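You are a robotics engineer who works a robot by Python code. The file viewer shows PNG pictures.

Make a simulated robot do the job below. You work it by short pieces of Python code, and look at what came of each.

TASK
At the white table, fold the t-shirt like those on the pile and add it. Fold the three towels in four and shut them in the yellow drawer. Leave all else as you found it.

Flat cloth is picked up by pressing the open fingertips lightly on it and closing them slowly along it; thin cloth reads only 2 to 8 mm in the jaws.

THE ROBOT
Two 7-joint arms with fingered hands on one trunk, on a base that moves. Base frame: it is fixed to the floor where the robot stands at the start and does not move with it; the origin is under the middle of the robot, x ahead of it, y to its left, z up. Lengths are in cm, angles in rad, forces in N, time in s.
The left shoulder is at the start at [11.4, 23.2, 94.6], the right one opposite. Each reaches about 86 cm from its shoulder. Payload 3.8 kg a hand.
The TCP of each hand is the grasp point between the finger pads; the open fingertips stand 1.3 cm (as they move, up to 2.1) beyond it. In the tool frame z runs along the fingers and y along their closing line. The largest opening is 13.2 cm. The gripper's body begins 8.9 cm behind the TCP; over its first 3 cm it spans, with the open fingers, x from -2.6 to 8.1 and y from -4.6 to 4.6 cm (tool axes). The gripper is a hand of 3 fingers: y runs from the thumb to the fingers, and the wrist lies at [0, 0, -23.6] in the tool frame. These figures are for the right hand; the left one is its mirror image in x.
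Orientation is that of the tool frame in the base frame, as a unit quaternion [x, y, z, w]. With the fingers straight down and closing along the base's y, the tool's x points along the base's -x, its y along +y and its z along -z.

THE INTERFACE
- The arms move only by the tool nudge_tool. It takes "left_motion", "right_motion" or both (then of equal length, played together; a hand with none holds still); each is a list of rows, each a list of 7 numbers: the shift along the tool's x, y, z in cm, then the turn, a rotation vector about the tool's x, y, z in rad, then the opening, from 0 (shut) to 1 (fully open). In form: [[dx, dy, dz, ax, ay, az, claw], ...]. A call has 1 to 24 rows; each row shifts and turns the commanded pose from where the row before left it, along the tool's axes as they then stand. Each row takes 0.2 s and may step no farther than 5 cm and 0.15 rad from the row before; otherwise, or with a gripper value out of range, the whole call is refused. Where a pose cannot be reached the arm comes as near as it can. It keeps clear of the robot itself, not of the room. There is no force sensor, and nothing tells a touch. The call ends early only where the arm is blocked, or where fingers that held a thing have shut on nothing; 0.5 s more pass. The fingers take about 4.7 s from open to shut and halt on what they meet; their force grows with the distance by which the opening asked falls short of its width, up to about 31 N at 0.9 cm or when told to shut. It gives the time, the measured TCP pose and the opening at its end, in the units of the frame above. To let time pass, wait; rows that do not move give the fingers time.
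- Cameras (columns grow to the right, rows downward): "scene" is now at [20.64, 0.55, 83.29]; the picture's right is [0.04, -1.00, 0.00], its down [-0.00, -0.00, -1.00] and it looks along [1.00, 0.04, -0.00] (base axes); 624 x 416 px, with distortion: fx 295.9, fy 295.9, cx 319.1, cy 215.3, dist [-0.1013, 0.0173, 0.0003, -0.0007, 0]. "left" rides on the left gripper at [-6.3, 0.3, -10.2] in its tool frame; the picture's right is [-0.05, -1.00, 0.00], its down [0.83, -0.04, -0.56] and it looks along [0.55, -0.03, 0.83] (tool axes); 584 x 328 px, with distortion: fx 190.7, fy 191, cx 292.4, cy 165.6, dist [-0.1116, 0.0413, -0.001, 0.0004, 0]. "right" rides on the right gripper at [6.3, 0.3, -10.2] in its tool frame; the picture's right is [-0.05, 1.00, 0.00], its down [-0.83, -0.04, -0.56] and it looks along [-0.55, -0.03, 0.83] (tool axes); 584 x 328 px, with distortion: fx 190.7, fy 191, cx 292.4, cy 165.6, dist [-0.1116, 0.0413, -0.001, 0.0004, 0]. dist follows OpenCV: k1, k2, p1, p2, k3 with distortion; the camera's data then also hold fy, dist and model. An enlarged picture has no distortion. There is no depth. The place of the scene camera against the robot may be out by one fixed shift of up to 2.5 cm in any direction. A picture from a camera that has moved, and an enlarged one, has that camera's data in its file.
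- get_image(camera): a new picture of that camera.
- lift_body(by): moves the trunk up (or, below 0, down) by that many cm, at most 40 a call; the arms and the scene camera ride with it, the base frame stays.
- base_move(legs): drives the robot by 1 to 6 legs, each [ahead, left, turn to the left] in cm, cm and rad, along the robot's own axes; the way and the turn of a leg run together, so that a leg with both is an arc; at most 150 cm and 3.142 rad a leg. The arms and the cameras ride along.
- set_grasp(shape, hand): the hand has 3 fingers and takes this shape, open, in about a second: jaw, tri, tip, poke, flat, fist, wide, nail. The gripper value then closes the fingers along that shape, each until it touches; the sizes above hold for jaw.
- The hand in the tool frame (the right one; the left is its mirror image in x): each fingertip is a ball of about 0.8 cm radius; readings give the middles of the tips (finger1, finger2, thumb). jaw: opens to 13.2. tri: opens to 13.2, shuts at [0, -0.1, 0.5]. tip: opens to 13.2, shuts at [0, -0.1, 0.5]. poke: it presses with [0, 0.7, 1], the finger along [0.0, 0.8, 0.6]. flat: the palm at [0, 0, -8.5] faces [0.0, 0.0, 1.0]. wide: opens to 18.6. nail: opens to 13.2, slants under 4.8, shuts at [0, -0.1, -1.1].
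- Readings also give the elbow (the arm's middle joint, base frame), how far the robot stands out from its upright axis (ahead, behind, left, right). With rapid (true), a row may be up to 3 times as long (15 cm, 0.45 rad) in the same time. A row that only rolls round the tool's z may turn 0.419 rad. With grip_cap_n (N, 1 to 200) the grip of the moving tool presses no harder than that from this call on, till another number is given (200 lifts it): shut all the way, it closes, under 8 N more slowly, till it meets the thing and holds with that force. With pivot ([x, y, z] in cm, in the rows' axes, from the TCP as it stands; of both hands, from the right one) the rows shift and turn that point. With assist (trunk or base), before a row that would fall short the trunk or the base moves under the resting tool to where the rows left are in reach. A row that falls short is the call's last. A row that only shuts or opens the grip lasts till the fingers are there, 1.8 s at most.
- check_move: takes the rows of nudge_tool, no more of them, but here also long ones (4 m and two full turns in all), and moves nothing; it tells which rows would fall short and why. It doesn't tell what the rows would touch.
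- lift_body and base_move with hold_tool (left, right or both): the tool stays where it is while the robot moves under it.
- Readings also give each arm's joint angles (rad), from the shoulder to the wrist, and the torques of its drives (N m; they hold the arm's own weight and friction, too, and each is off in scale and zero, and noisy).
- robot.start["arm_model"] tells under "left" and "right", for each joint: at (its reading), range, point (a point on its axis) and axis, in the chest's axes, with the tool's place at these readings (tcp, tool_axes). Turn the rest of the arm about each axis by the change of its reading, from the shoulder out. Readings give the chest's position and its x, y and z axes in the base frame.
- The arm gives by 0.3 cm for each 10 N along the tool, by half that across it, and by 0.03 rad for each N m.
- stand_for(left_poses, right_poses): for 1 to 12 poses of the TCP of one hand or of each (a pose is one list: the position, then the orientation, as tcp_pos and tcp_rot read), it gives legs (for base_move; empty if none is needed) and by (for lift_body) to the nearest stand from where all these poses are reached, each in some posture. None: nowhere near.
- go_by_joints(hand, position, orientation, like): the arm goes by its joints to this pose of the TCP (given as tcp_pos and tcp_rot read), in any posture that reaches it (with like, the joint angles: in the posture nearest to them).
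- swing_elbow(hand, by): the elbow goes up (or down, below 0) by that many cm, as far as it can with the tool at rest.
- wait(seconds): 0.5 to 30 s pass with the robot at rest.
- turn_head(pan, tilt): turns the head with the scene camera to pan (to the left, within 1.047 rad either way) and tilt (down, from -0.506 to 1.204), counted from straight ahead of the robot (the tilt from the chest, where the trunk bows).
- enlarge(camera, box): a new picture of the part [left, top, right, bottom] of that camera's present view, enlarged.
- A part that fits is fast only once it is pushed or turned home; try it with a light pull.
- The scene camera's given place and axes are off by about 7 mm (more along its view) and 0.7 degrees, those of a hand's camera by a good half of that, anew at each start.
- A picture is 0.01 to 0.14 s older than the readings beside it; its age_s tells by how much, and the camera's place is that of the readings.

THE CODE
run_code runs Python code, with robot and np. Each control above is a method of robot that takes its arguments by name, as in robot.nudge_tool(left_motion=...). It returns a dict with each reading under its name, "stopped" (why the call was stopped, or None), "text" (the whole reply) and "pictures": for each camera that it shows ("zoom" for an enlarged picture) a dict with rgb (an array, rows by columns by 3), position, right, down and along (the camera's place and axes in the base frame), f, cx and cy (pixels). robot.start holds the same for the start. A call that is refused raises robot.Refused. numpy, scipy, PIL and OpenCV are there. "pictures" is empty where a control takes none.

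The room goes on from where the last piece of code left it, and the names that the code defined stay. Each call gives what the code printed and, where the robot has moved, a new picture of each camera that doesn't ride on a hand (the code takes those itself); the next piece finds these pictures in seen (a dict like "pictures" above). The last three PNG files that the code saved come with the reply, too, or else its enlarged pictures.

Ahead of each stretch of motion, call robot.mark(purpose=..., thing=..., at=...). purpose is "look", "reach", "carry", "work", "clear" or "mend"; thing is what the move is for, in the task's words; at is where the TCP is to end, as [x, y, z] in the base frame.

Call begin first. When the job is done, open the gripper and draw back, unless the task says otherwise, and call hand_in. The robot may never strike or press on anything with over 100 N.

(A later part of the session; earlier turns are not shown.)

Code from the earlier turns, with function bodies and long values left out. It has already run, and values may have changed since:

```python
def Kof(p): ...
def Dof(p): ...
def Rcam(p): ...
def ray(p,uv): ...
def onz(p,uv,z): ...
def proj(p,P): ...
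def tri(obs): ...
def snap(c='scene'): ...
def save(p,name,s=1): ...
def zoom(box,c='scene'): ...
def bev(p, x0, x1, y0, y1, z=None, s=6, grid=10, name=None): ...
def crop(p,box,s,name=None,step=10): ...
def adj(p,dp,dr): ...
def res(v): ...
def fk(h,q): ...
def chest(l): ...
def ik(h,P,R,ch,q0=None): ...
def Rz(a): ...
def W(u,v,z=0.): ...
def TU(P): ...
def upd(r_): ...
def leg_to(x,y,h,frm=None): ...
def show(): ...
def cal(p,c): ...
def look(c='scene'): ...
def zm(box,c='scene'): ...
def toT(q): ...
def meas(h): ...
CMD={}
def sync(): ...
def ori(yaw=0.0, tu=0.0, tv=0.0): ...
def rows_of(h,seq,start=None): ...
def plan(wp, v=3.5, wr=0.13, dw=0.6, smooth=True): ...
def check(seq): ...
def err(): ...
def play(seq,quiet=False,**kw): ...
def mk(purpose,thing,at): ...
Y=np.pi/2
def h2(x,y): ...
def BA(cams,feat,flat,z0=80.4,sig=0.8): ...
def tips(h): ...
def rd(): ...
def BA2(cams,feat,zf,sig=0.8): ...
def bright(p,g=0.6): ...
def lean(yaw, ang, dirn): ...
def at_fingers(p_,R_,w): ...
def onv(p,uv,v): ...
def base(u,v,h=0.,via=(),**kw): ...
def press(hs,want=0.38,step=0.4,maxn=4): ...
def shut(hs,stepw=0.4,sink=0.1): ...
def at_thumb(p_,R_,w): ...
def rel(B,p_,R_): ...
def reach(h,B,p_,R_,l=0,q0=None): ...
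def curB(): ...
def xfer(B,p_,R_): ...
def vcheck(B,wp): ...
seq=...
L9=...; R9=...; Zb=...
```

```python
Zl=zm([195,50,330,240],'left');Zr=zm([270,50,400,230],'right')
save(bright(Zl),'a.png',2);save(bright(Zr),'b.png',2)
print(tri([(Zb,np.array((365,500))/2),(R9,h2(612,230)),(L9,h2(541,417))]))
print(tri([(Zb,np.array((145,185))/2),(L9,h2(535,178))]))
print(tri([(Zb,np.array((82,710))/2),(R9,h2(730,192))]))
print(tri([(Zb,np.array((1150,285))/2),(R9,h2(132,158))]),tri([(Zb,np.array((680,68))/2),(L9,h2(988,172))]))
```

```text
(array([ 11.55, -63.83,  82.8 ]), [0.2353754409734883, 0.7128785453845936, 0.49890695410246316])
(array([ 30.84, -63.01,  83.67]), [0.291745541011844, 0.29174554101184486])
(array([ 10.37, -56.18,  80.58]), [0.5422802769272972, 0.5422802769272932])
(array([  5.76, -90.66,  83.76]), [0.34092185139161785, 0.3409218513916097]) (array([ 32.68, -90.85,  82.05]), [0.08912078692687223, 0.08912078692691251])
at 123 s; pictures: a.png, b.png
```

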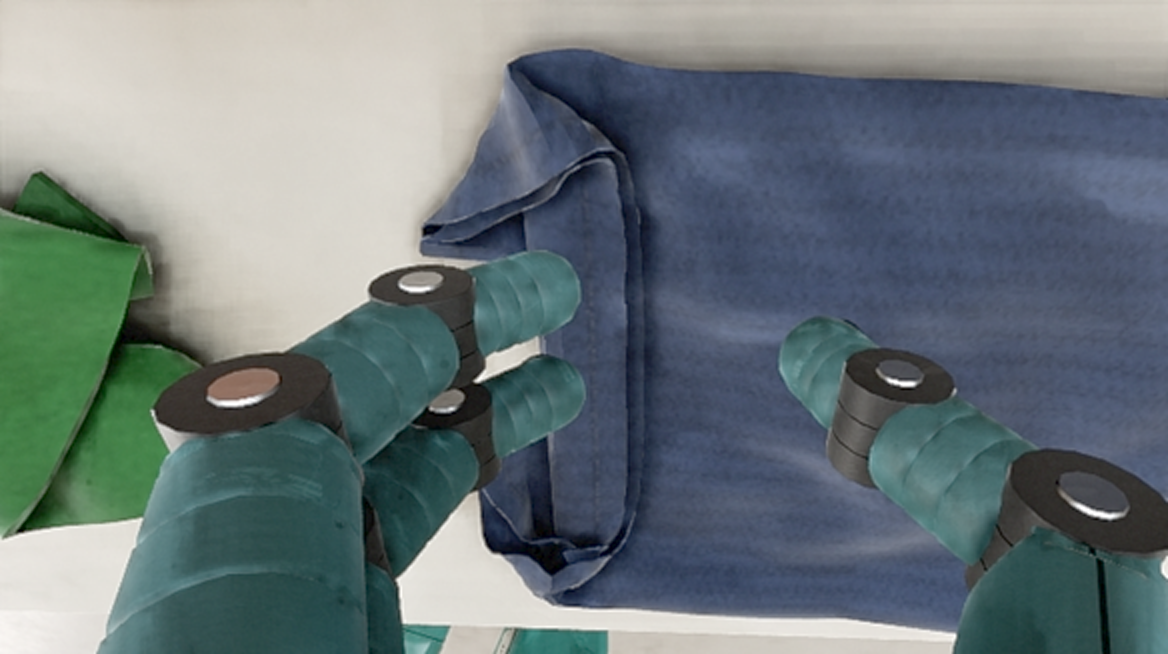

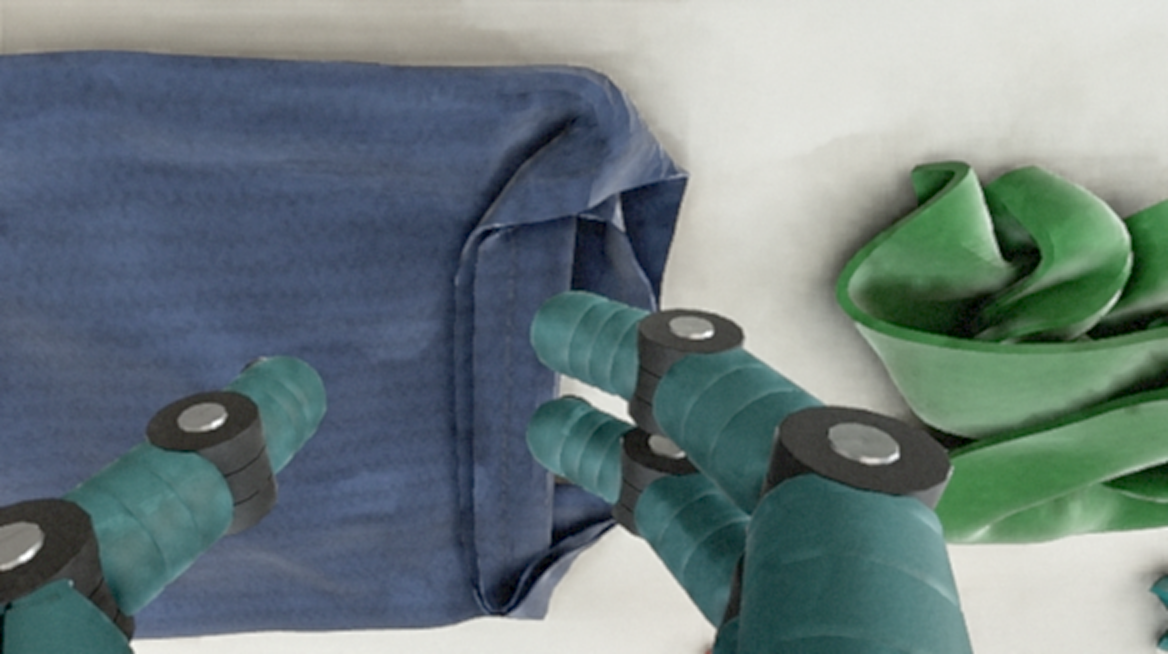

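```python
def online(pa,uv,pb,l1,l2):
    r_=ray(pb,[l1,l2]);n=np.cross(r_[0],r_[1]);d=ray(pa,uv)[0];o=np.array(pa['position'])
    return o+d*((np.array(pb['position'])-o)@n/(d@n))
print(online(Zb,np.array((300,400))/2,Zl,np.array((641,230))/2,np.array((640,460))/2),online(Zb,np.array((170,440))/2,Zl,np.array((540,345))/2,np.array((550,500))/2))
print(online(Zb,np.array((300,400))/2,Zr,np.array((455,320))/2,np.array((468,520))/2))
Rs=ori(0,0,-0.25)
seq=plan({'left':[(at_thumb((27.5,-67.5,86),Rs,6),Rs,6),(at_thumb((27.5,-67,82.6),Rs,6),),(at_thumb((27.5,-62,82.3),Rs,6),),(at_thumb((27.5,-55.5,81.8),Rs,6),),(at_thumb((28,-56,87),Rs,6),),((28,-72,93),ori(0),6)],
'right':[(at_thumb((13.5,-67.5,86),Rs,6),Rs,6),(at_thumb((13.5,-67,82.3),Rs,6),),(at_thumb((13.5,-62,82.0),Rs,6),),(at_thumb((13.5,-55.5,81.5),Rs,6),),(at_thumb((13,-56,87),Rs,6),),((11,-72,93),ori(0),6)]},v=[3.5,2,1.3,1.3,3.5,3.5],smooth=False)
check(seq)
```

```text
[ 19.29 -64.36  80.34] [ 18.21 -59.94  81.48]
[ 21.49 -64.95  78.49]
check: every row is in reach
left fingertips at the last pose, as now bent (base frame): [[91.2, -40.4, 92.6], [88.8, -40.4, 92.5], [89.7, -46.0, 92.7]]
right fingertips at the last pose, as now bent (base frame): [[71.9, -39.1, 92.6], [74.3, -39.3, 92.6], [72.7, -44.9, 92.7]]
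at 123 s; pictures: scene
```

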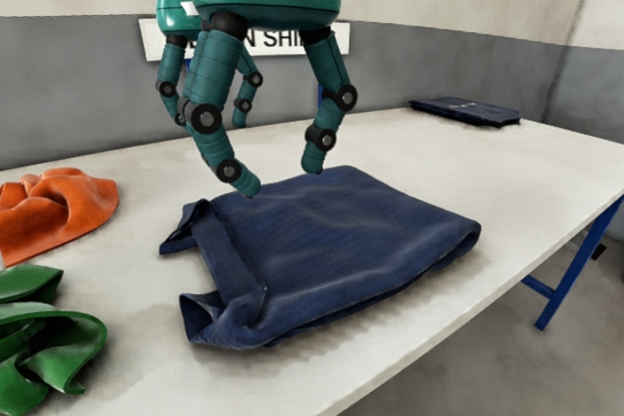

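```python
sync()
mk("work","t-shirt",(29,-52,83))
seq=plan({'left':[(at_thumb((29,-67,86),Rs,6),Rs,6),(at_thumb((29,-66.5,83.0),Rs,6),),(at_thumb((29,-62,82.7),Rs,6),),(at_thumb((29.5,-55.3,82.0),Rs,6),),(at_thumb((29.5,-55.5,87),Rs,6),),((28,-72,93),ori(0),6)],
'right':[(at_thumb((12.6,-67.3,86),Rs,6),Rs,6),(at_thumb((12.6,-66.8,82.5),Rs,6),),(at_thumb((12.6,-62.3,82.2),Rs,6),),(at_thumb((11.8,-55.6,81.6),Rs,6),),(at_thumb((11.8,-55.8,87),Rs,6),),((11,-72,93),ori(0),6)]},v=[3.5,2,1.3,1.3,3.5,3.5],smooth=False)
if 'every row' in check(seq):
    play(seq)
    L9=look('left');save(bright(L9),'b.png',2);R9=look('right');save(bright(R9),'c.png',2);S=look()
    Zb=zm([120,130,500,383]);save(bright(Zb),'a.png',2)
```

```text
check: every row is in reach
left fingertips at the last pose, as now bent (base frame): [[91.1, -40.2, 92.4], [88.7, -40.2, 92.3], [89.6, -45.8, 92.5]]
right fingertips at the last pose, as now bent (base frame): [[71.8, -39.1, 92.5], [74.2, -39.2, 92.5], [72.7, -44.8, 92.6]]
rows 22 {'left': ([-0.11, 0.06, -0.15], 0.003, 6.09), 'right': ([-0.02, -0.02, -0.12], 0.004, 6.08)}
at 128 s; pictures: scene, b.png, c.png, a.png
```

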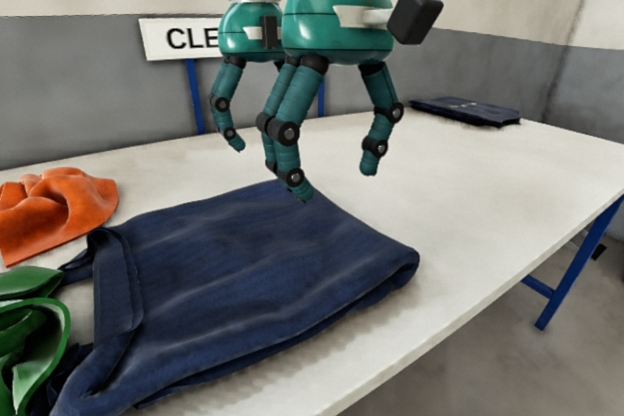

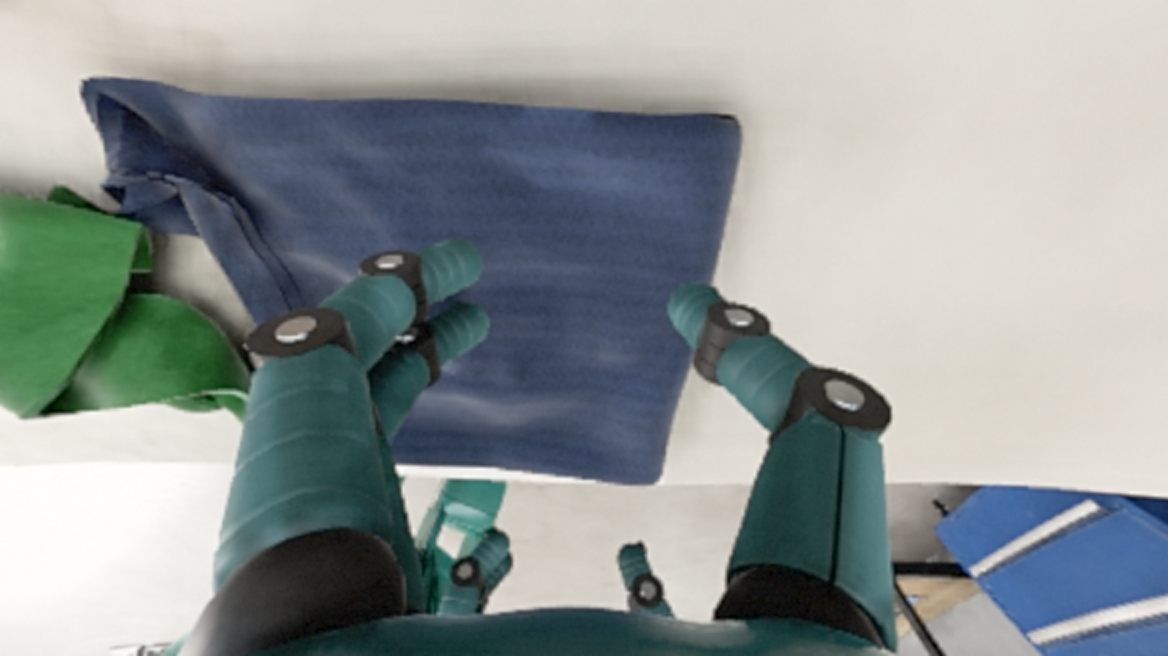

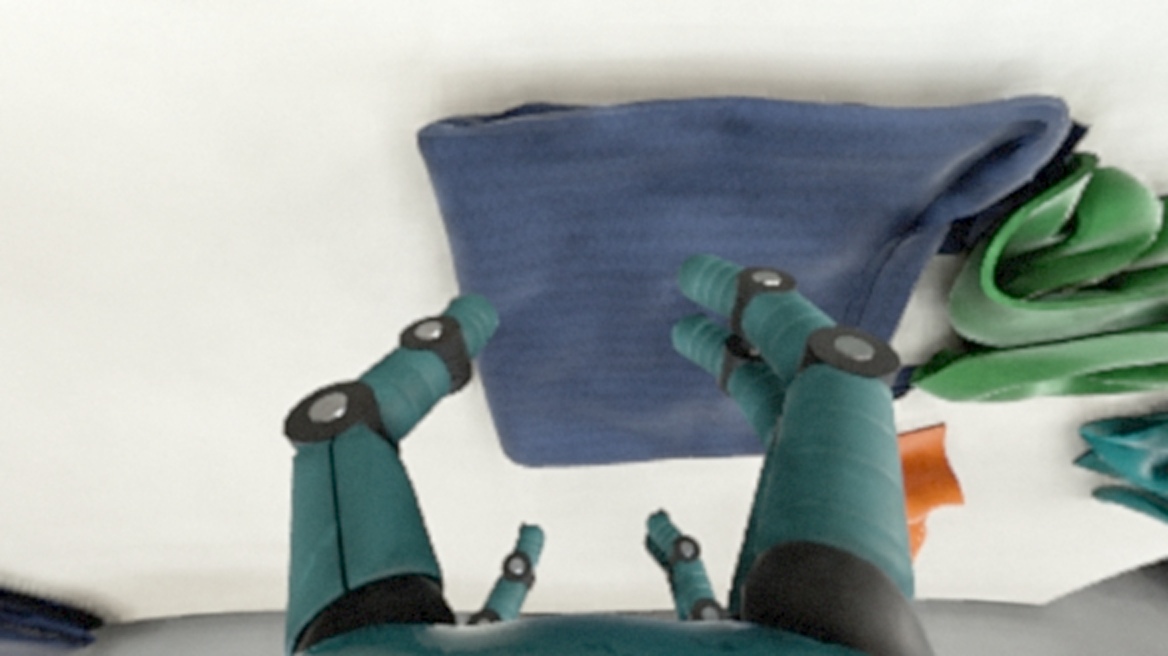

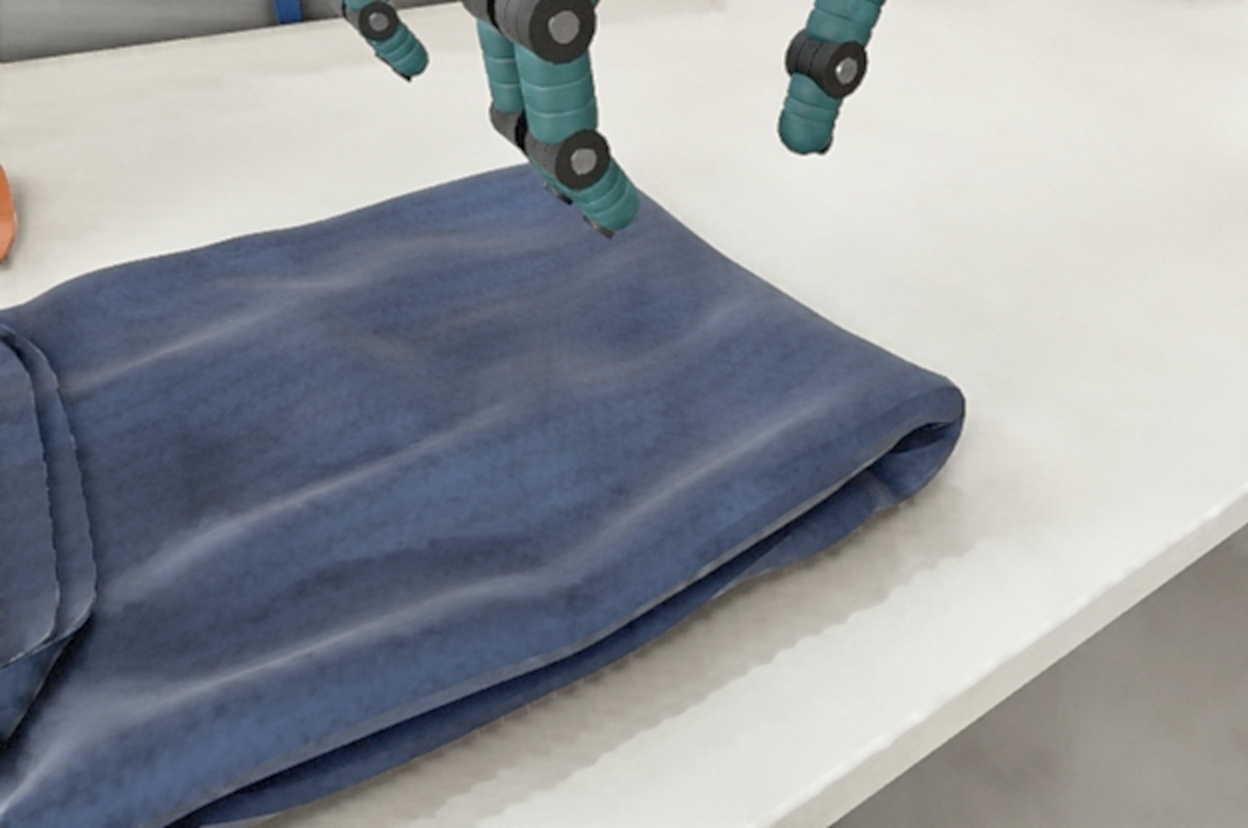

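```python
Zl=zm([10,20,190,170],'left');Zr=zm([410,30,584,220],'right');Zs=zm([0,200,220,416])
save(bright(Zl),'a.png',2);save(bright(Zr),'b.png',2);save(bright(Zs),'c.png',2)
print(tri([(Zb,np.array((963,400))/2),(R9,h2(420,138))]),tri([(S,(305,180)),(L9,h2(740,122))]))
```

```text
(array([  6.5 , -79.88,  83.1 ]), [0.2578230903510041, 0.2578230903509936]) (array([ 32.95, -80.07,  81.51]), [0.3415144469212961, 0.34151444692129806])
at 128 s; pictures: a.png, b.png, c.png
```

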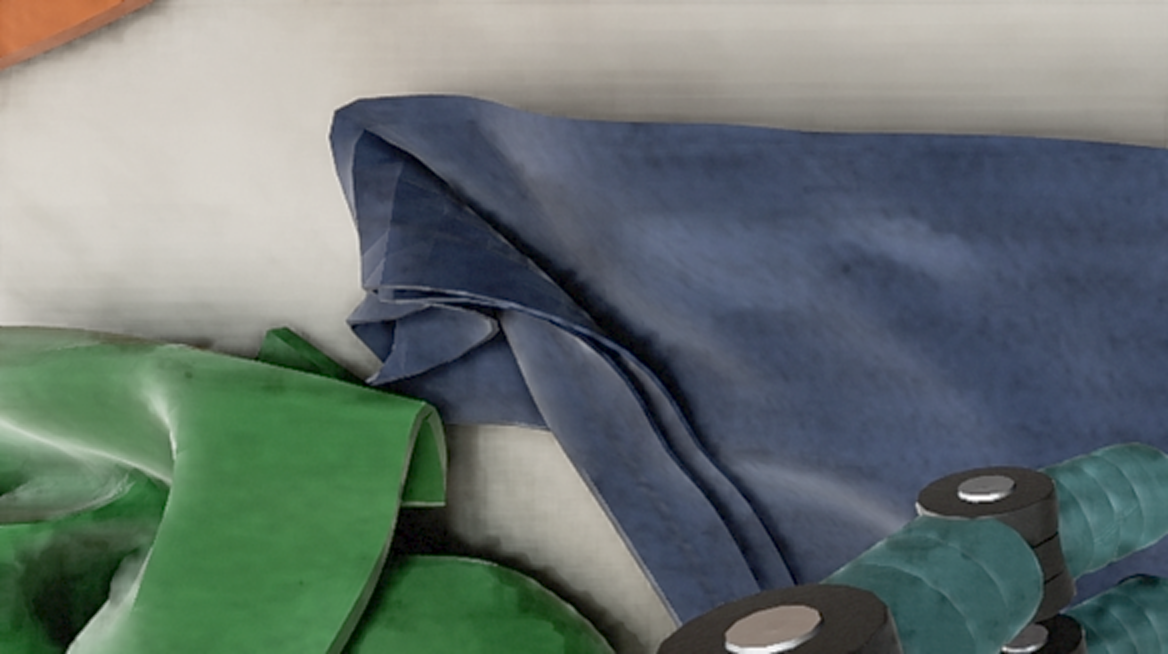

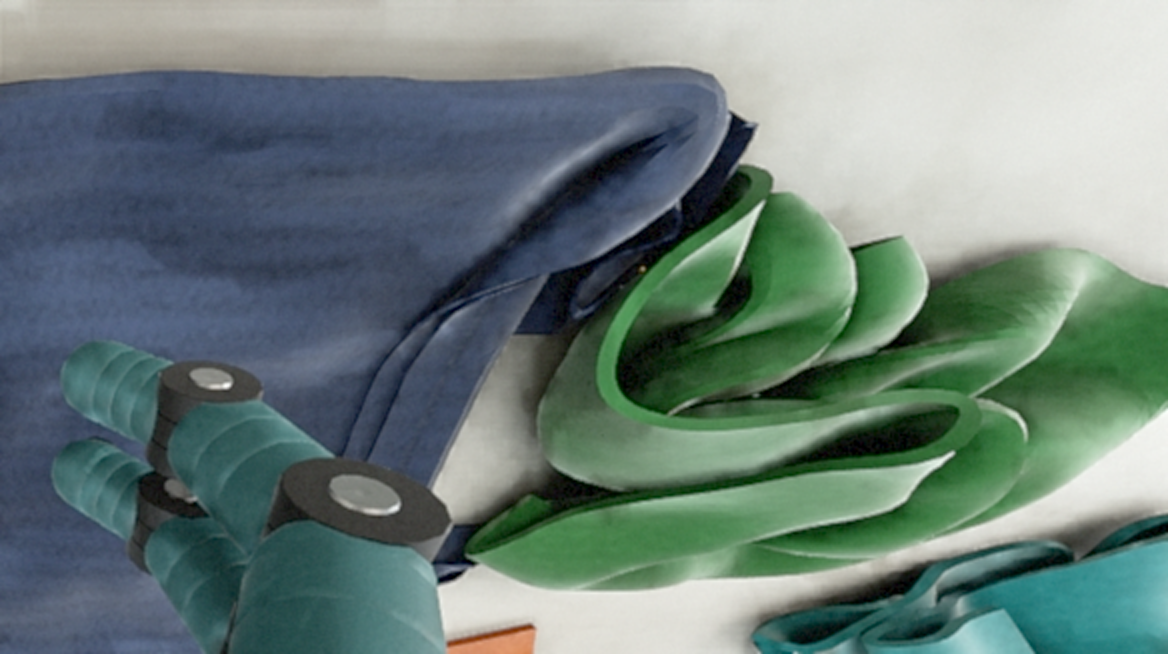

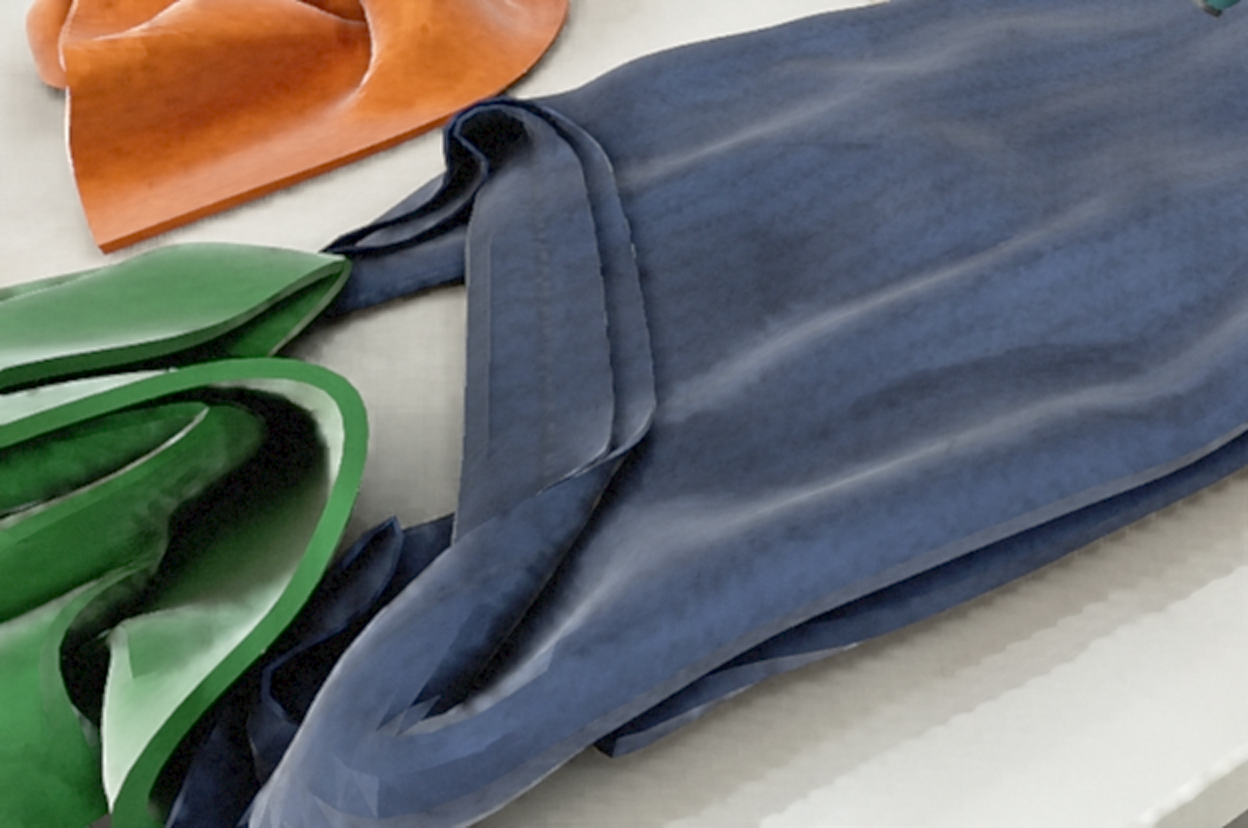

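```python
def T3(*o): return tri([(p_,np.array(uv)/2) for p_,uv in o])
print('near corner',T3((Zs,(622,450)),(Zr,(447,305))))
print('near fb',T3((Zs,(455,542)),(Zr,(548,275))))
print('near U',T3((Zs,(420,705)),(Zr,(690,125))))
print('far corner',T3((Zs,(447,128)),(Zl,(380,290))))
print('far panel tip',T3((Zs,(326,250)),(Zl,(370,383))))
print('far collar',T3((Zs,(465,282)),(Zl,(548,428))))
print('near collar',T3((Zs,(452,518)),(Zr,(520,333))))
print('near shoulder',onz(Zs,np.array([(608,755)])/2,80.7))
save(bright(bev(L9,0,40,-90,-35,s=18,grid=5,z=82.3)),'a.png');save(bright(bev(R9,0,40,-90,-35,s=18,grid=5,z=82.3)),'b.png');save(bright(bev(Zs,0,40,-90,-35,s=18,grid=5,z=82.3)),'c.png')
```

```text
near corner (array([ 13.62, -52.05,  81.4 ]), [0.41448674934641333, 0.41448674934640833])
near fb (array([ 12.77, -48.67,  81.32]), [0.5297796595822797, 0.5297796595822699])
near U (array([  7.73, -48.81,  83.01]), [0.33885407734775586, 0.3388540773477454])
far corner (array([ 29.72, -48.  ,  83.49]), [0.028067926103102665, 0.028067926103117806])
far panel tip (array([ 26.94, -44.39,  81.9 ]), [0.14093226320908384, 0.1409322632090938])
far collar (array([ 25.32, -47.32,  80.49]), [0.4010319112236565, 0.4010319112236685])
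near collar (array([ 15.24, -47.8 ,  80.11]), [0.1469881553819826, 0.14698815538198287])
near shoulder [[  6.78 -50.9   80.7 ]]
at 128 s; pictures: a.png, b.png, c.png
```

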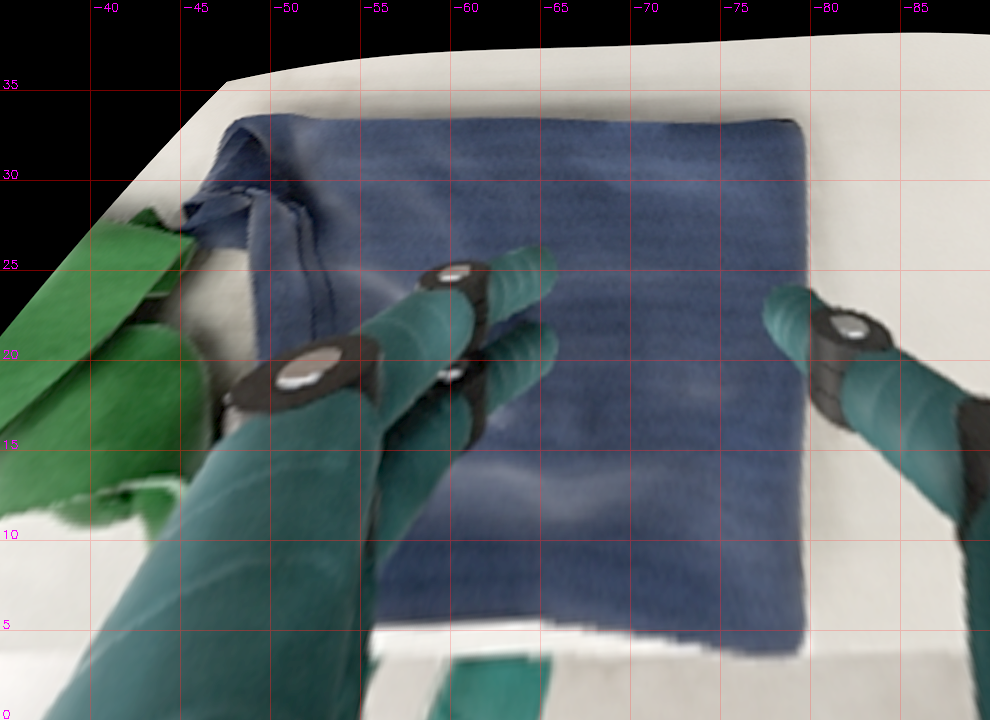

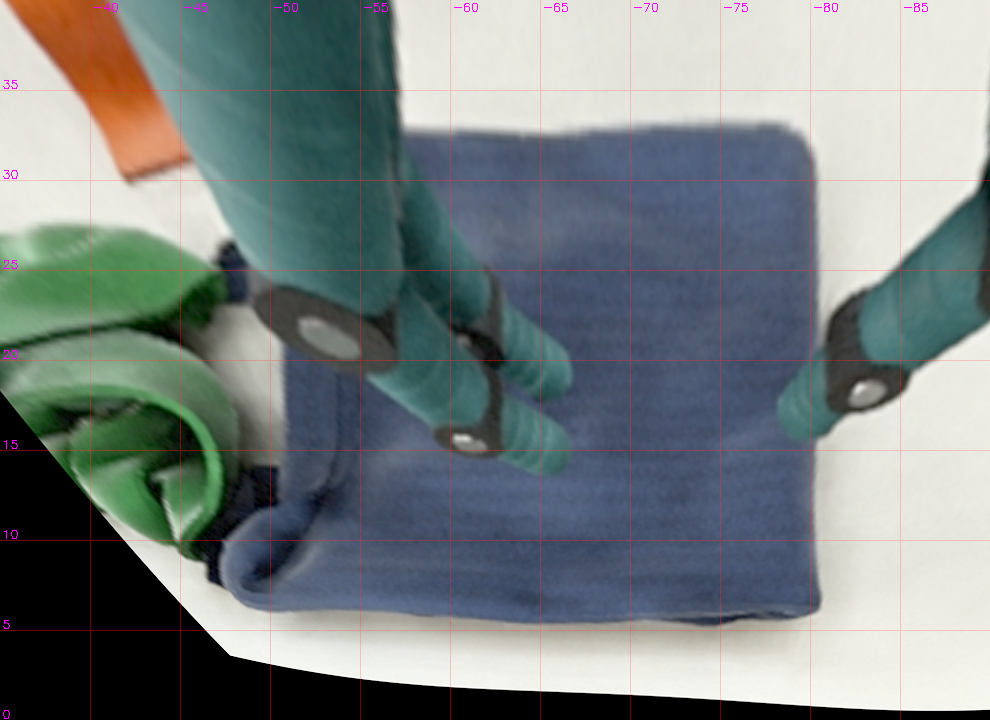

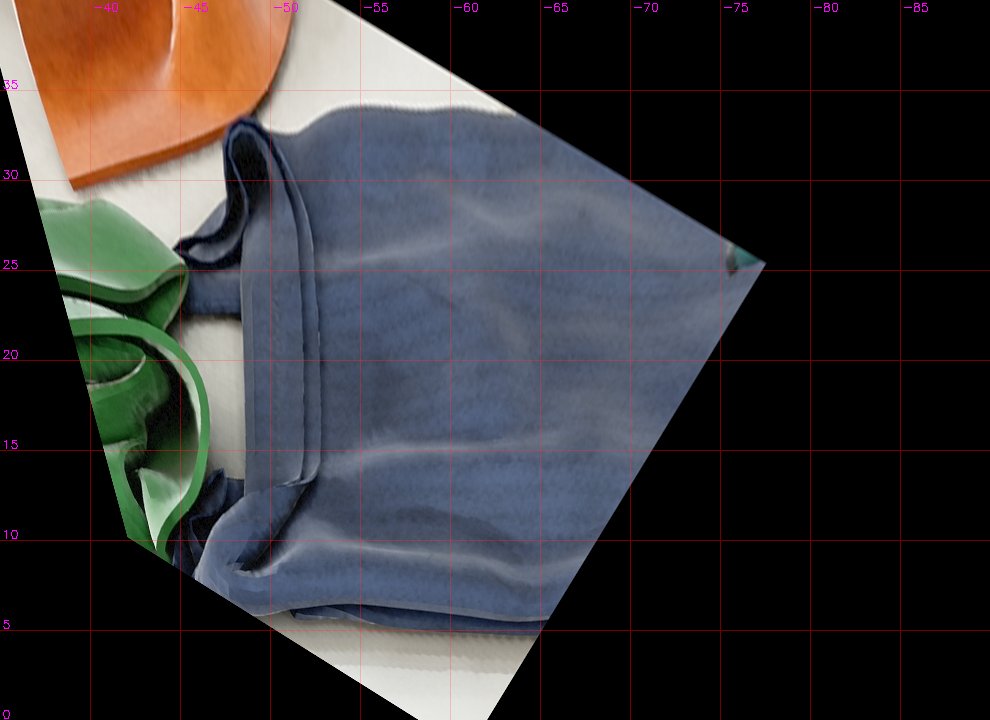

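```python
sync()
mk("mend","t-shirt",(19.5,-81,82.3))
seq=plan({'left':[((35,-64,97),ori(0),5),((35,-64,97),)],'right':[((18.5,-63,87),ori(0),11),((19.3,-62,82.6),)]},v=[3.5,1.5])
if 'every row' in check(seq):
    play(seq);press(['right'],want=0.25)
    play(plan({'right':[(CMD['right'][0]+[0,-19,0],)]},v=2.0));rd()
    play(plan({'left':[((33,-64,95),ori(0),5),((29.5,-68,91),)],'right':[(CMD['right'][0]+[0,0,5],),((11.5,-69,91),None,5)]}))
    L9=look('left');save(bright(L9),'b.png',2);R9=look('right');save(bright(R9),'c.png',2);S=look()
```

```text
check: every row is in reach
left fingertips at the last pose, as now bent (base frame): [[98.8, -31.6, 96.5], [96.4, -31.5, 96.5], [97.1, -39.4, 96.6]]
right fingertips at the last pose, as now bent (base frame): [[80.7, -28.4, 82.1], [83.1, -28.6, 82.1], [81.5, -36.3, 82.3]]
rows 12 {'left': ([0.04, 0.03, 0.02], 0.007, 5.12), 'right': ([-0.03, 0.13, 0.11], 0.007, 10.86)}
 dz {'right': 0.11} z {'right': 82.71}
 dz {'right': 0.09} z {'right': 82.29}
 dz {'right': 0.14} z {'right': 81.94}
rows 10 {'left': ([0.03, 0.05, 0.01], 0.008, 5.12), 'right': ([-0.13, 0.12, 0.04], 0.004, 11.03)}
  left dz 0.01 w 5.12 tips [ 3.3   0.51  3.24  0.52 -3.37  0.38] tq [18.77, 5.48, 4.15, -0.73, -0.05, 0.13, -0.06]
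  right dz 0.04 w 11.03 tips [ 6.32  0.54  6.2   0.55 -6.45  0.39] tq [17.59, 5.66, 3.03, -0.58, -0.08, -0.1, 0.06]
rows 12 {'left': ([0.0, -0.02, 0.04], 0.007, 5.12), 'right': ([-0.11, 0.08, 0.14], 0.005, 4.3)}
at 139 s; pictures: scene, b.png, c.png
```

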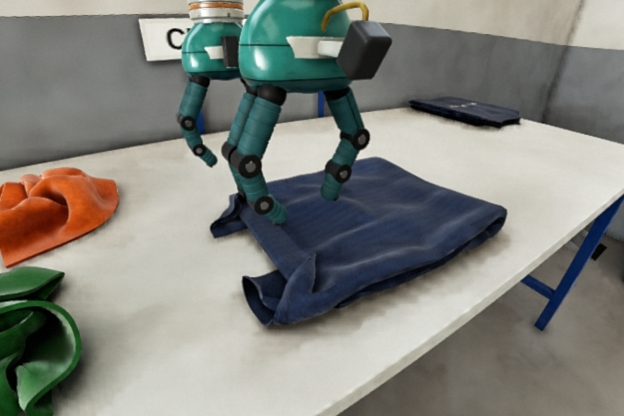

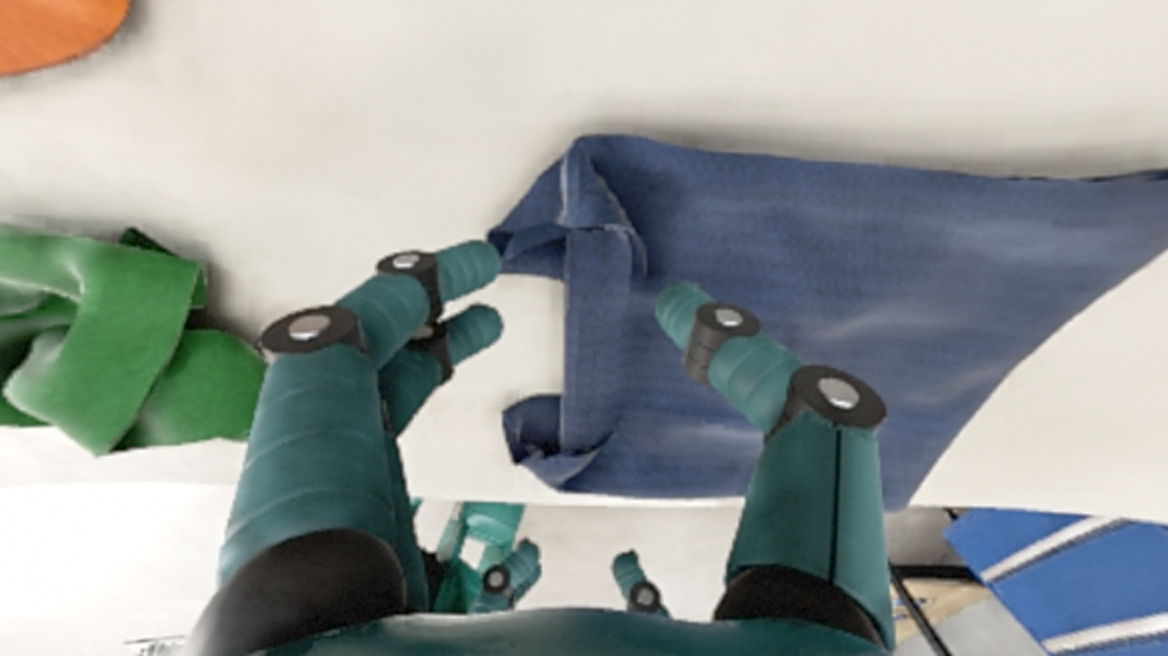

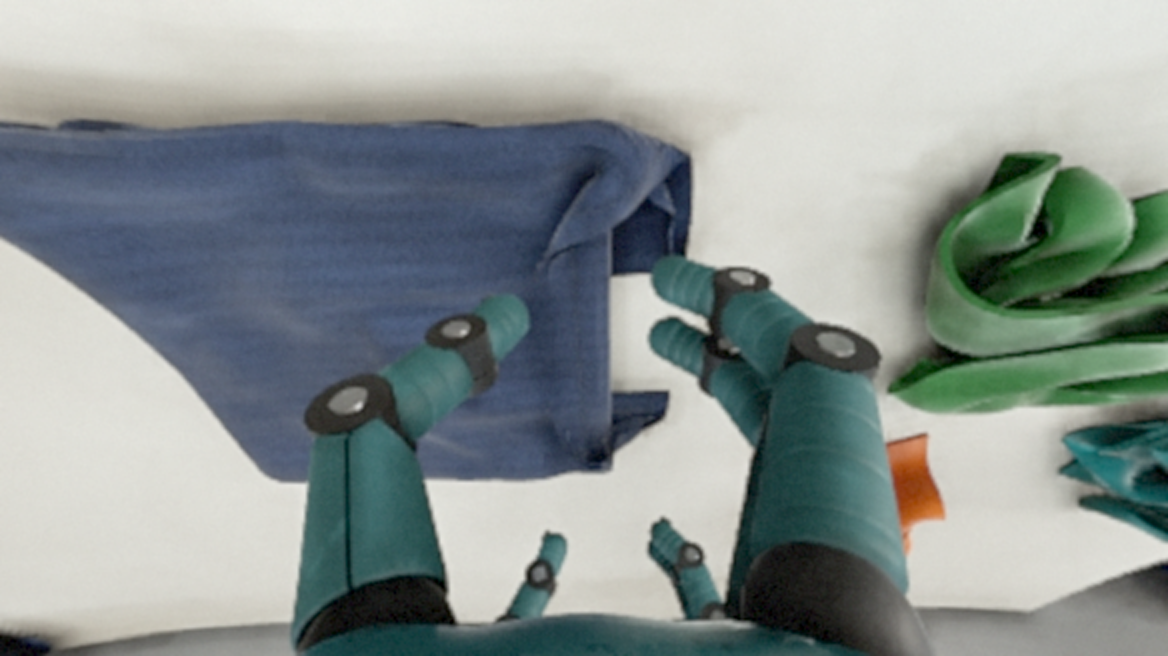

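```python
Zl=zm([220,55,360,150],'left');Zr=zm([240,50,370,150],'right');Zs=zm([190,180,370,340])
save(bright(Zl),'a.png',2);save(bright(Zr),'b.png',2);save(bright(Zs),'c.png',2)
```

```text
at 139 s; pictures: a.png, b.png, c.png
```

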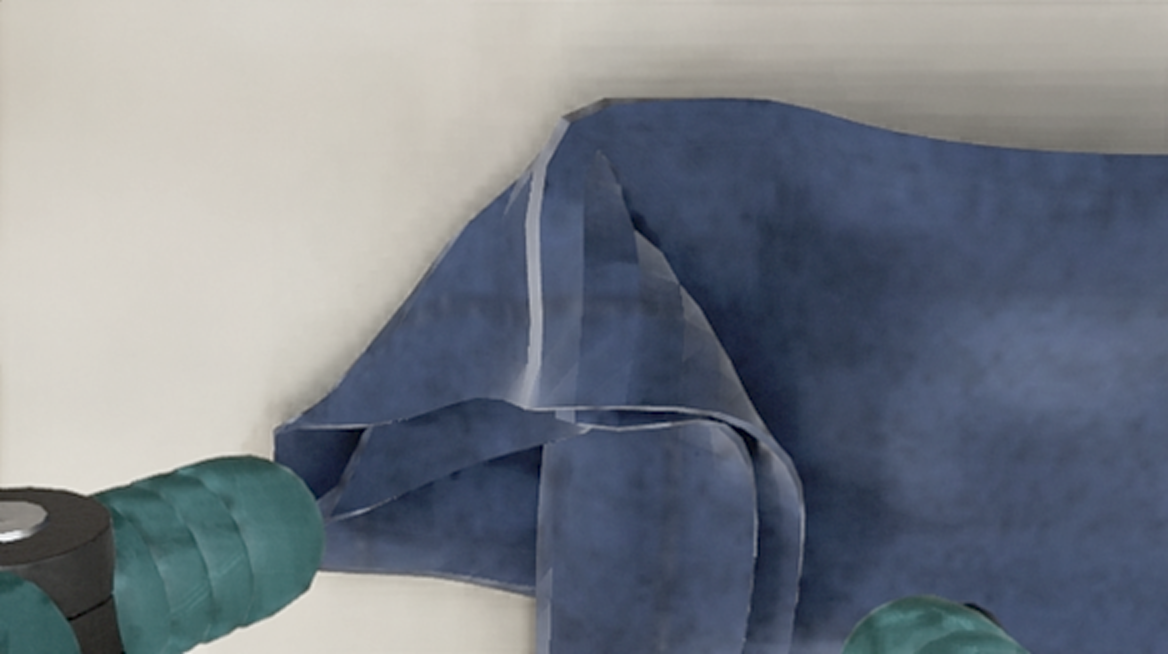

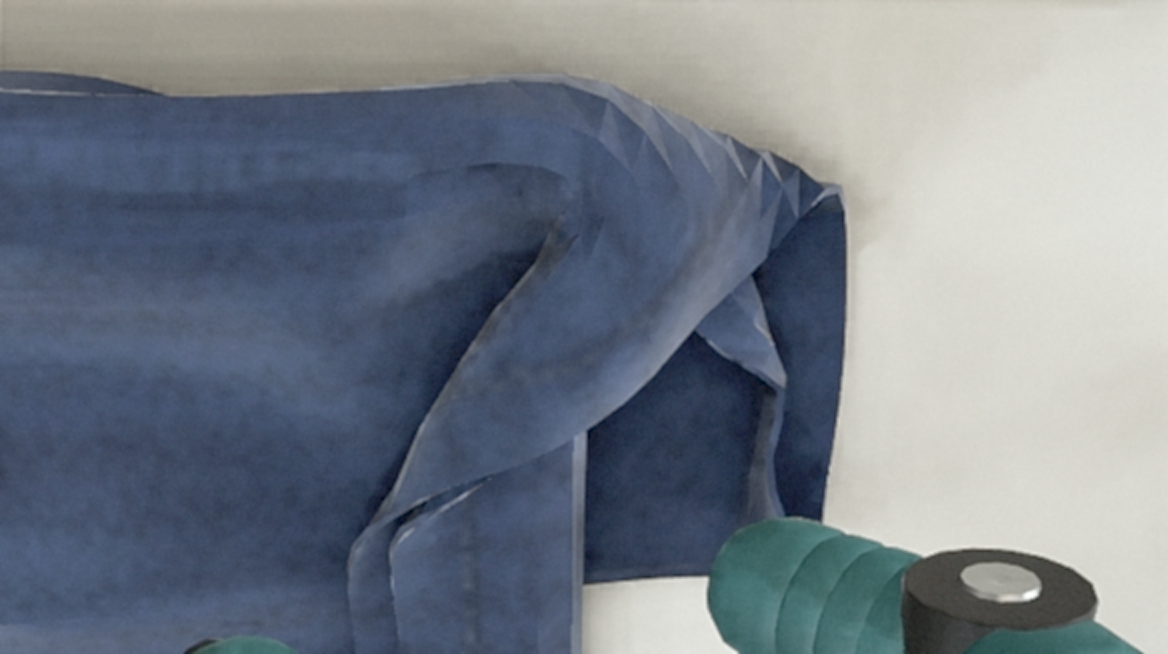

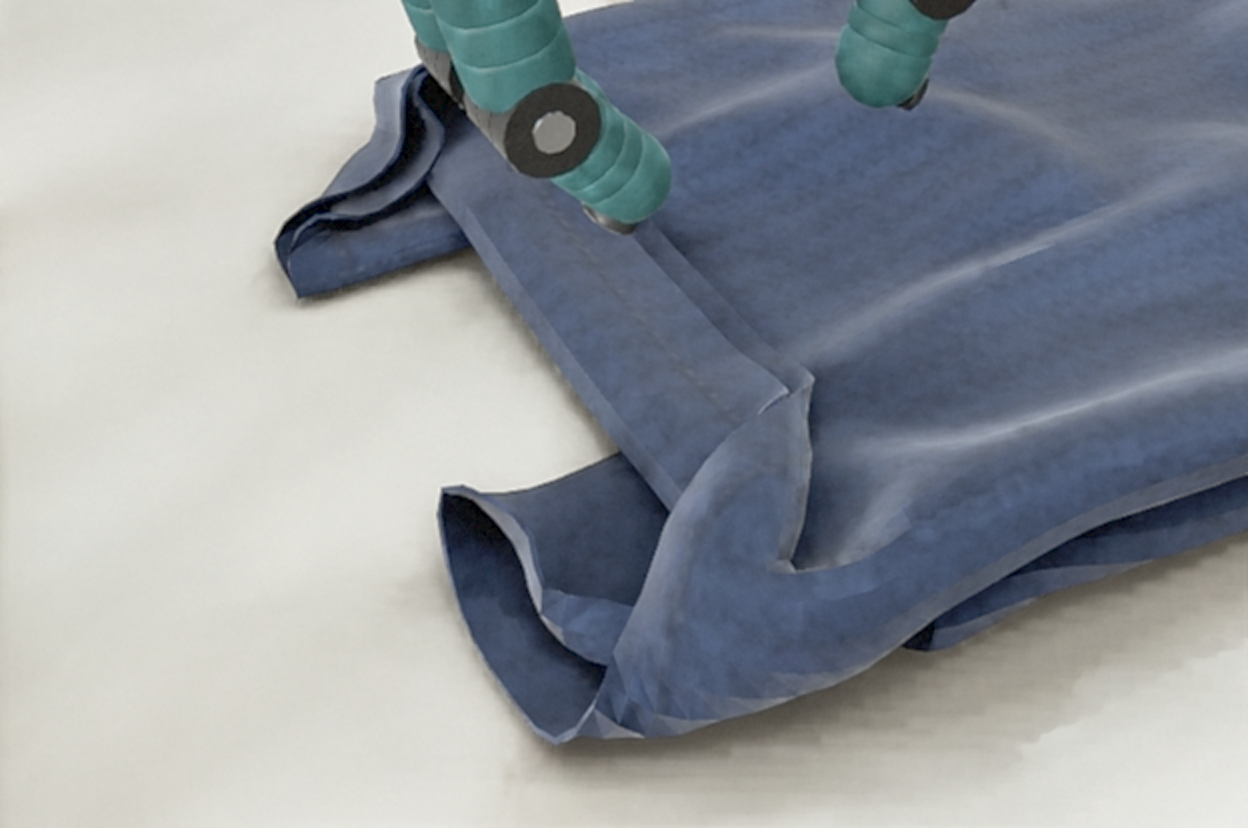

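```python
print(onz(Zl,np.array([(800,520),(540,520),(530,405)])/2,82.3),onz(Zr,np.array([(350,570),(585,560),(840,190)])/2,82))
sync()
mk("mend","t-shirt",(21,-71.3,83.1))
seq=plan({'left':[((22,-68.5,90),ori(Y*.6),7),((21,-71,86.5),ori(Y),8),((21,-71.2,84.2),)],
 'right':[((15,-83,90),ori(Y*.6),8),((17.5,-86,86),ori(Y),11),((17.5,-86,82.4),)]},v=[3.5,2.5,1.3],wr=0.145)
if 'every row' in check(seq):
    play(seq);rd()
    save(bright(look('left')),'a.png',2)
```

```text
[[ 27.79 -71.32  82.3 ]
 [ 27.59 -67.08  82.3 ]
 [ 29.49 -66.9   82.3 ]] [[ 14.16 -71.85  82.  ]
 [ 14.2  -67.59  82.  ]
 [  8.29 -63.64  82.  ]]
check: right hand would fall short: row 13, 15 (row 13: joint 7 at its end (1 is at the shoulder); short by 0.7 cm and 0.0 rad; another posture of the arm reaches the last pose; with assist the robot looks for a place from which the rows are in reach)
left fingertips at the last pose, as now bent (base frame): [[79.7, -40.4, 83.7], [79.5, -42.8, 83.7], [86.3, -42.0, 83.8]]
right fingertips at the last pose, as now bent (base frame): [[75.5, -57.3, 81.7], [75.5, -54.9, 81.8], [81.4, -56.5, 81.8]]
at 139 s; pictures: scene
```

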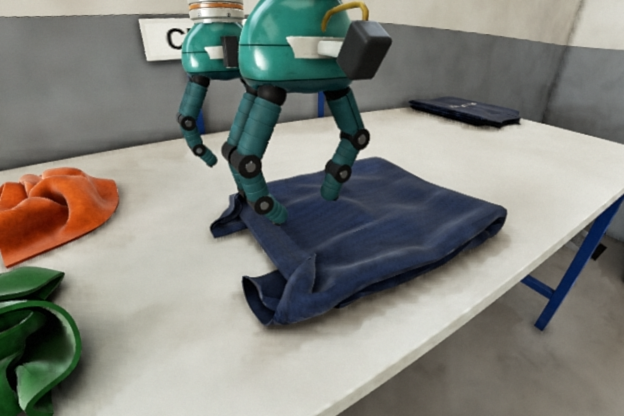

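```python
seq=plan({'left':[((22,-68.5,90),ori(Y*.6),7),((21,-70.8,86.5),ori(Y),8),((21,-70.9,84.2),)],
 'right':[((15,-82,90),ori(.7),8),((18,-85.5,86),ori(1.05),11),((18,-85.5,82.5),)]},v=[3.5,2.5,1.3],wr=0.145)
if 'every row' in check(seq):
    play(seq);rd()
    save(bright(look('left')),'a.png',2)
```

```text
check: every row is in reach
left fingertips at the last pose, as now bent (base frame): [[79.7, -40.1, 83.7], [79.5, -42.5, 83.7], [86.3, -41.7, 83.8]]
right fingertips at the last pose, as now bent (base frame): [[75.9, -55.2, 81.9], [77.1, -53.2, 81.9], [81.5, -57.4, 81.9]]
rows 15 {'left': ([0.01, 0.09, -0.03], 0.004, 7.88), 'right': ([-0.01, 0.1, -0.13], 0.007, 10.9)}
  left dz -0.03 w 7.88 tips [ 4.66  0.49  4.65  0.46 -4.84  0.54] tq [17.91, 5.15, 5.45, -0.18, 0.0, 0.17, -0.02]
  right dz -0.13 w 10.9 tips [ 6.26  0.51  6.37  0.6  -6.53  0.34] tq [19.41, 5.42, 3.62, 0.04, 0.2, -0.1, 0.05]
at 143 s; pictures: scene, a.png
```

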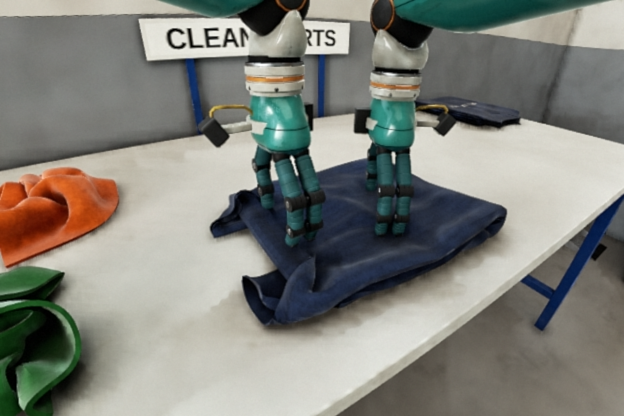

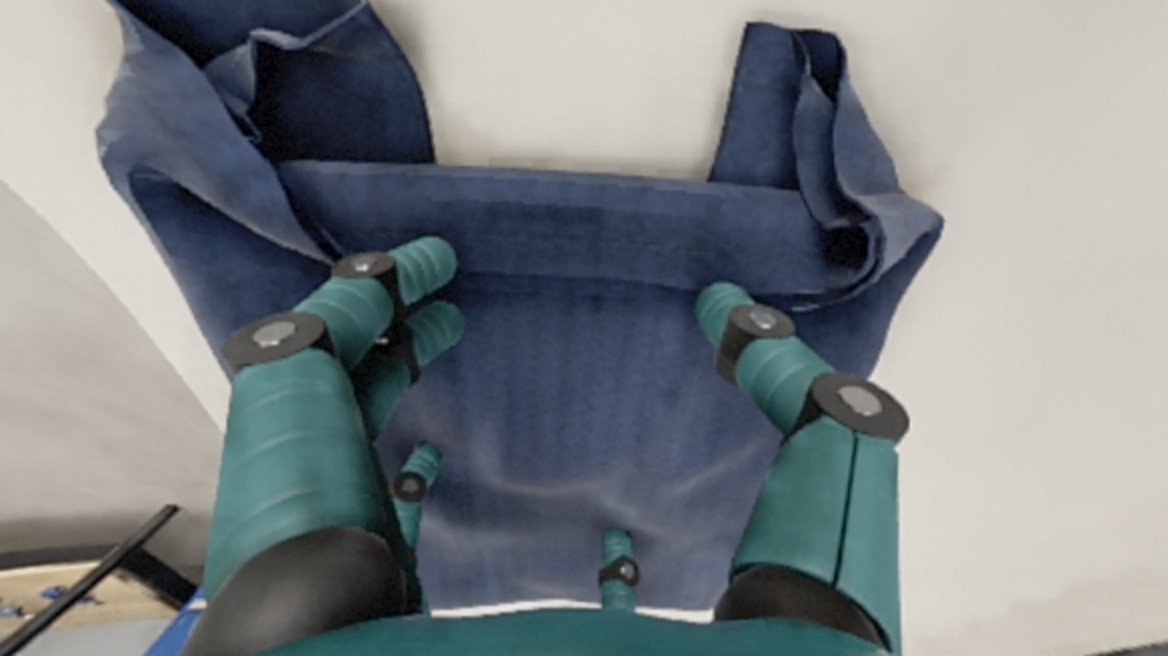

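```python
play(plan({'left':[((21,-70.1,83.5),ori(Y-0.12)),((21,-70.1,82.8),)],'right':[((18,-85.5,82.1),),((18,-85.5,81.75),)]},v=1.0));rd()
mk("mend","t-shirt",(21,-60.6,82.3))
play(plan({'left':[((21,-66.5,82.65),),((21,-61,82.2),)]},v=1.2,smooth=False));rd()
play(plan({'left':[((21.5,-60.5,88),)]},v=3))
L9=look('left');save(bright(L9),'a.png',2);Zs=zm([170,180,370,350]);save(bright(Zs),'c.png',2)
```

```text
rows 2 {'left': ([-0.03, 0.06, 0.04], 0.002, 7.89), 'right': ([0.02, 0.04, 0.18], 0.008, 11.08)}
  left dz 0.04 w 7.89 tips [ 4.66  0.49  4.84  0.46 -4.88  0.4 ] tq [16.6, 5.18, 5.04, -0.22, -0.06, 0.17, 0.03]
  right dz 0.18 w 11.08 tips [ 6.26  0.51  6.34  0.45 -6.53  0.34] tq [15.45, 3.74, 2.31, -0.31, 0.16, -0.15, 0.02]
rows 8 {'left': ([-0.12, 0.12, 0.0], 0.002, 8.03), 'right': ([0.02, 0.04, 0.2], 0.008, 11.07)}
  left dz 0.0 w 8.03 tips [ 4.78  0.48  4.84  0.46 -4.88  0.4 ] tq [15.9, 5.49, 5.91, -0.01, -0.07, 0.11, 0.01]
  right dz 0.2 w 11.07 tips [ 6.26  0.51  6.33  0.65 -6.41  0.34] tq [15.9, 4.27, 2.6, 0.39, 0.18, 0.02, 0.09]
rows 2 {'left': ([0.0, 0.04, 0.1], 0.004, 8.03), 'right': ([0.02, 0.05, 0.18], 0.008, 10.9)}
at 148 s; pictures: scene, a.png, c.png
```

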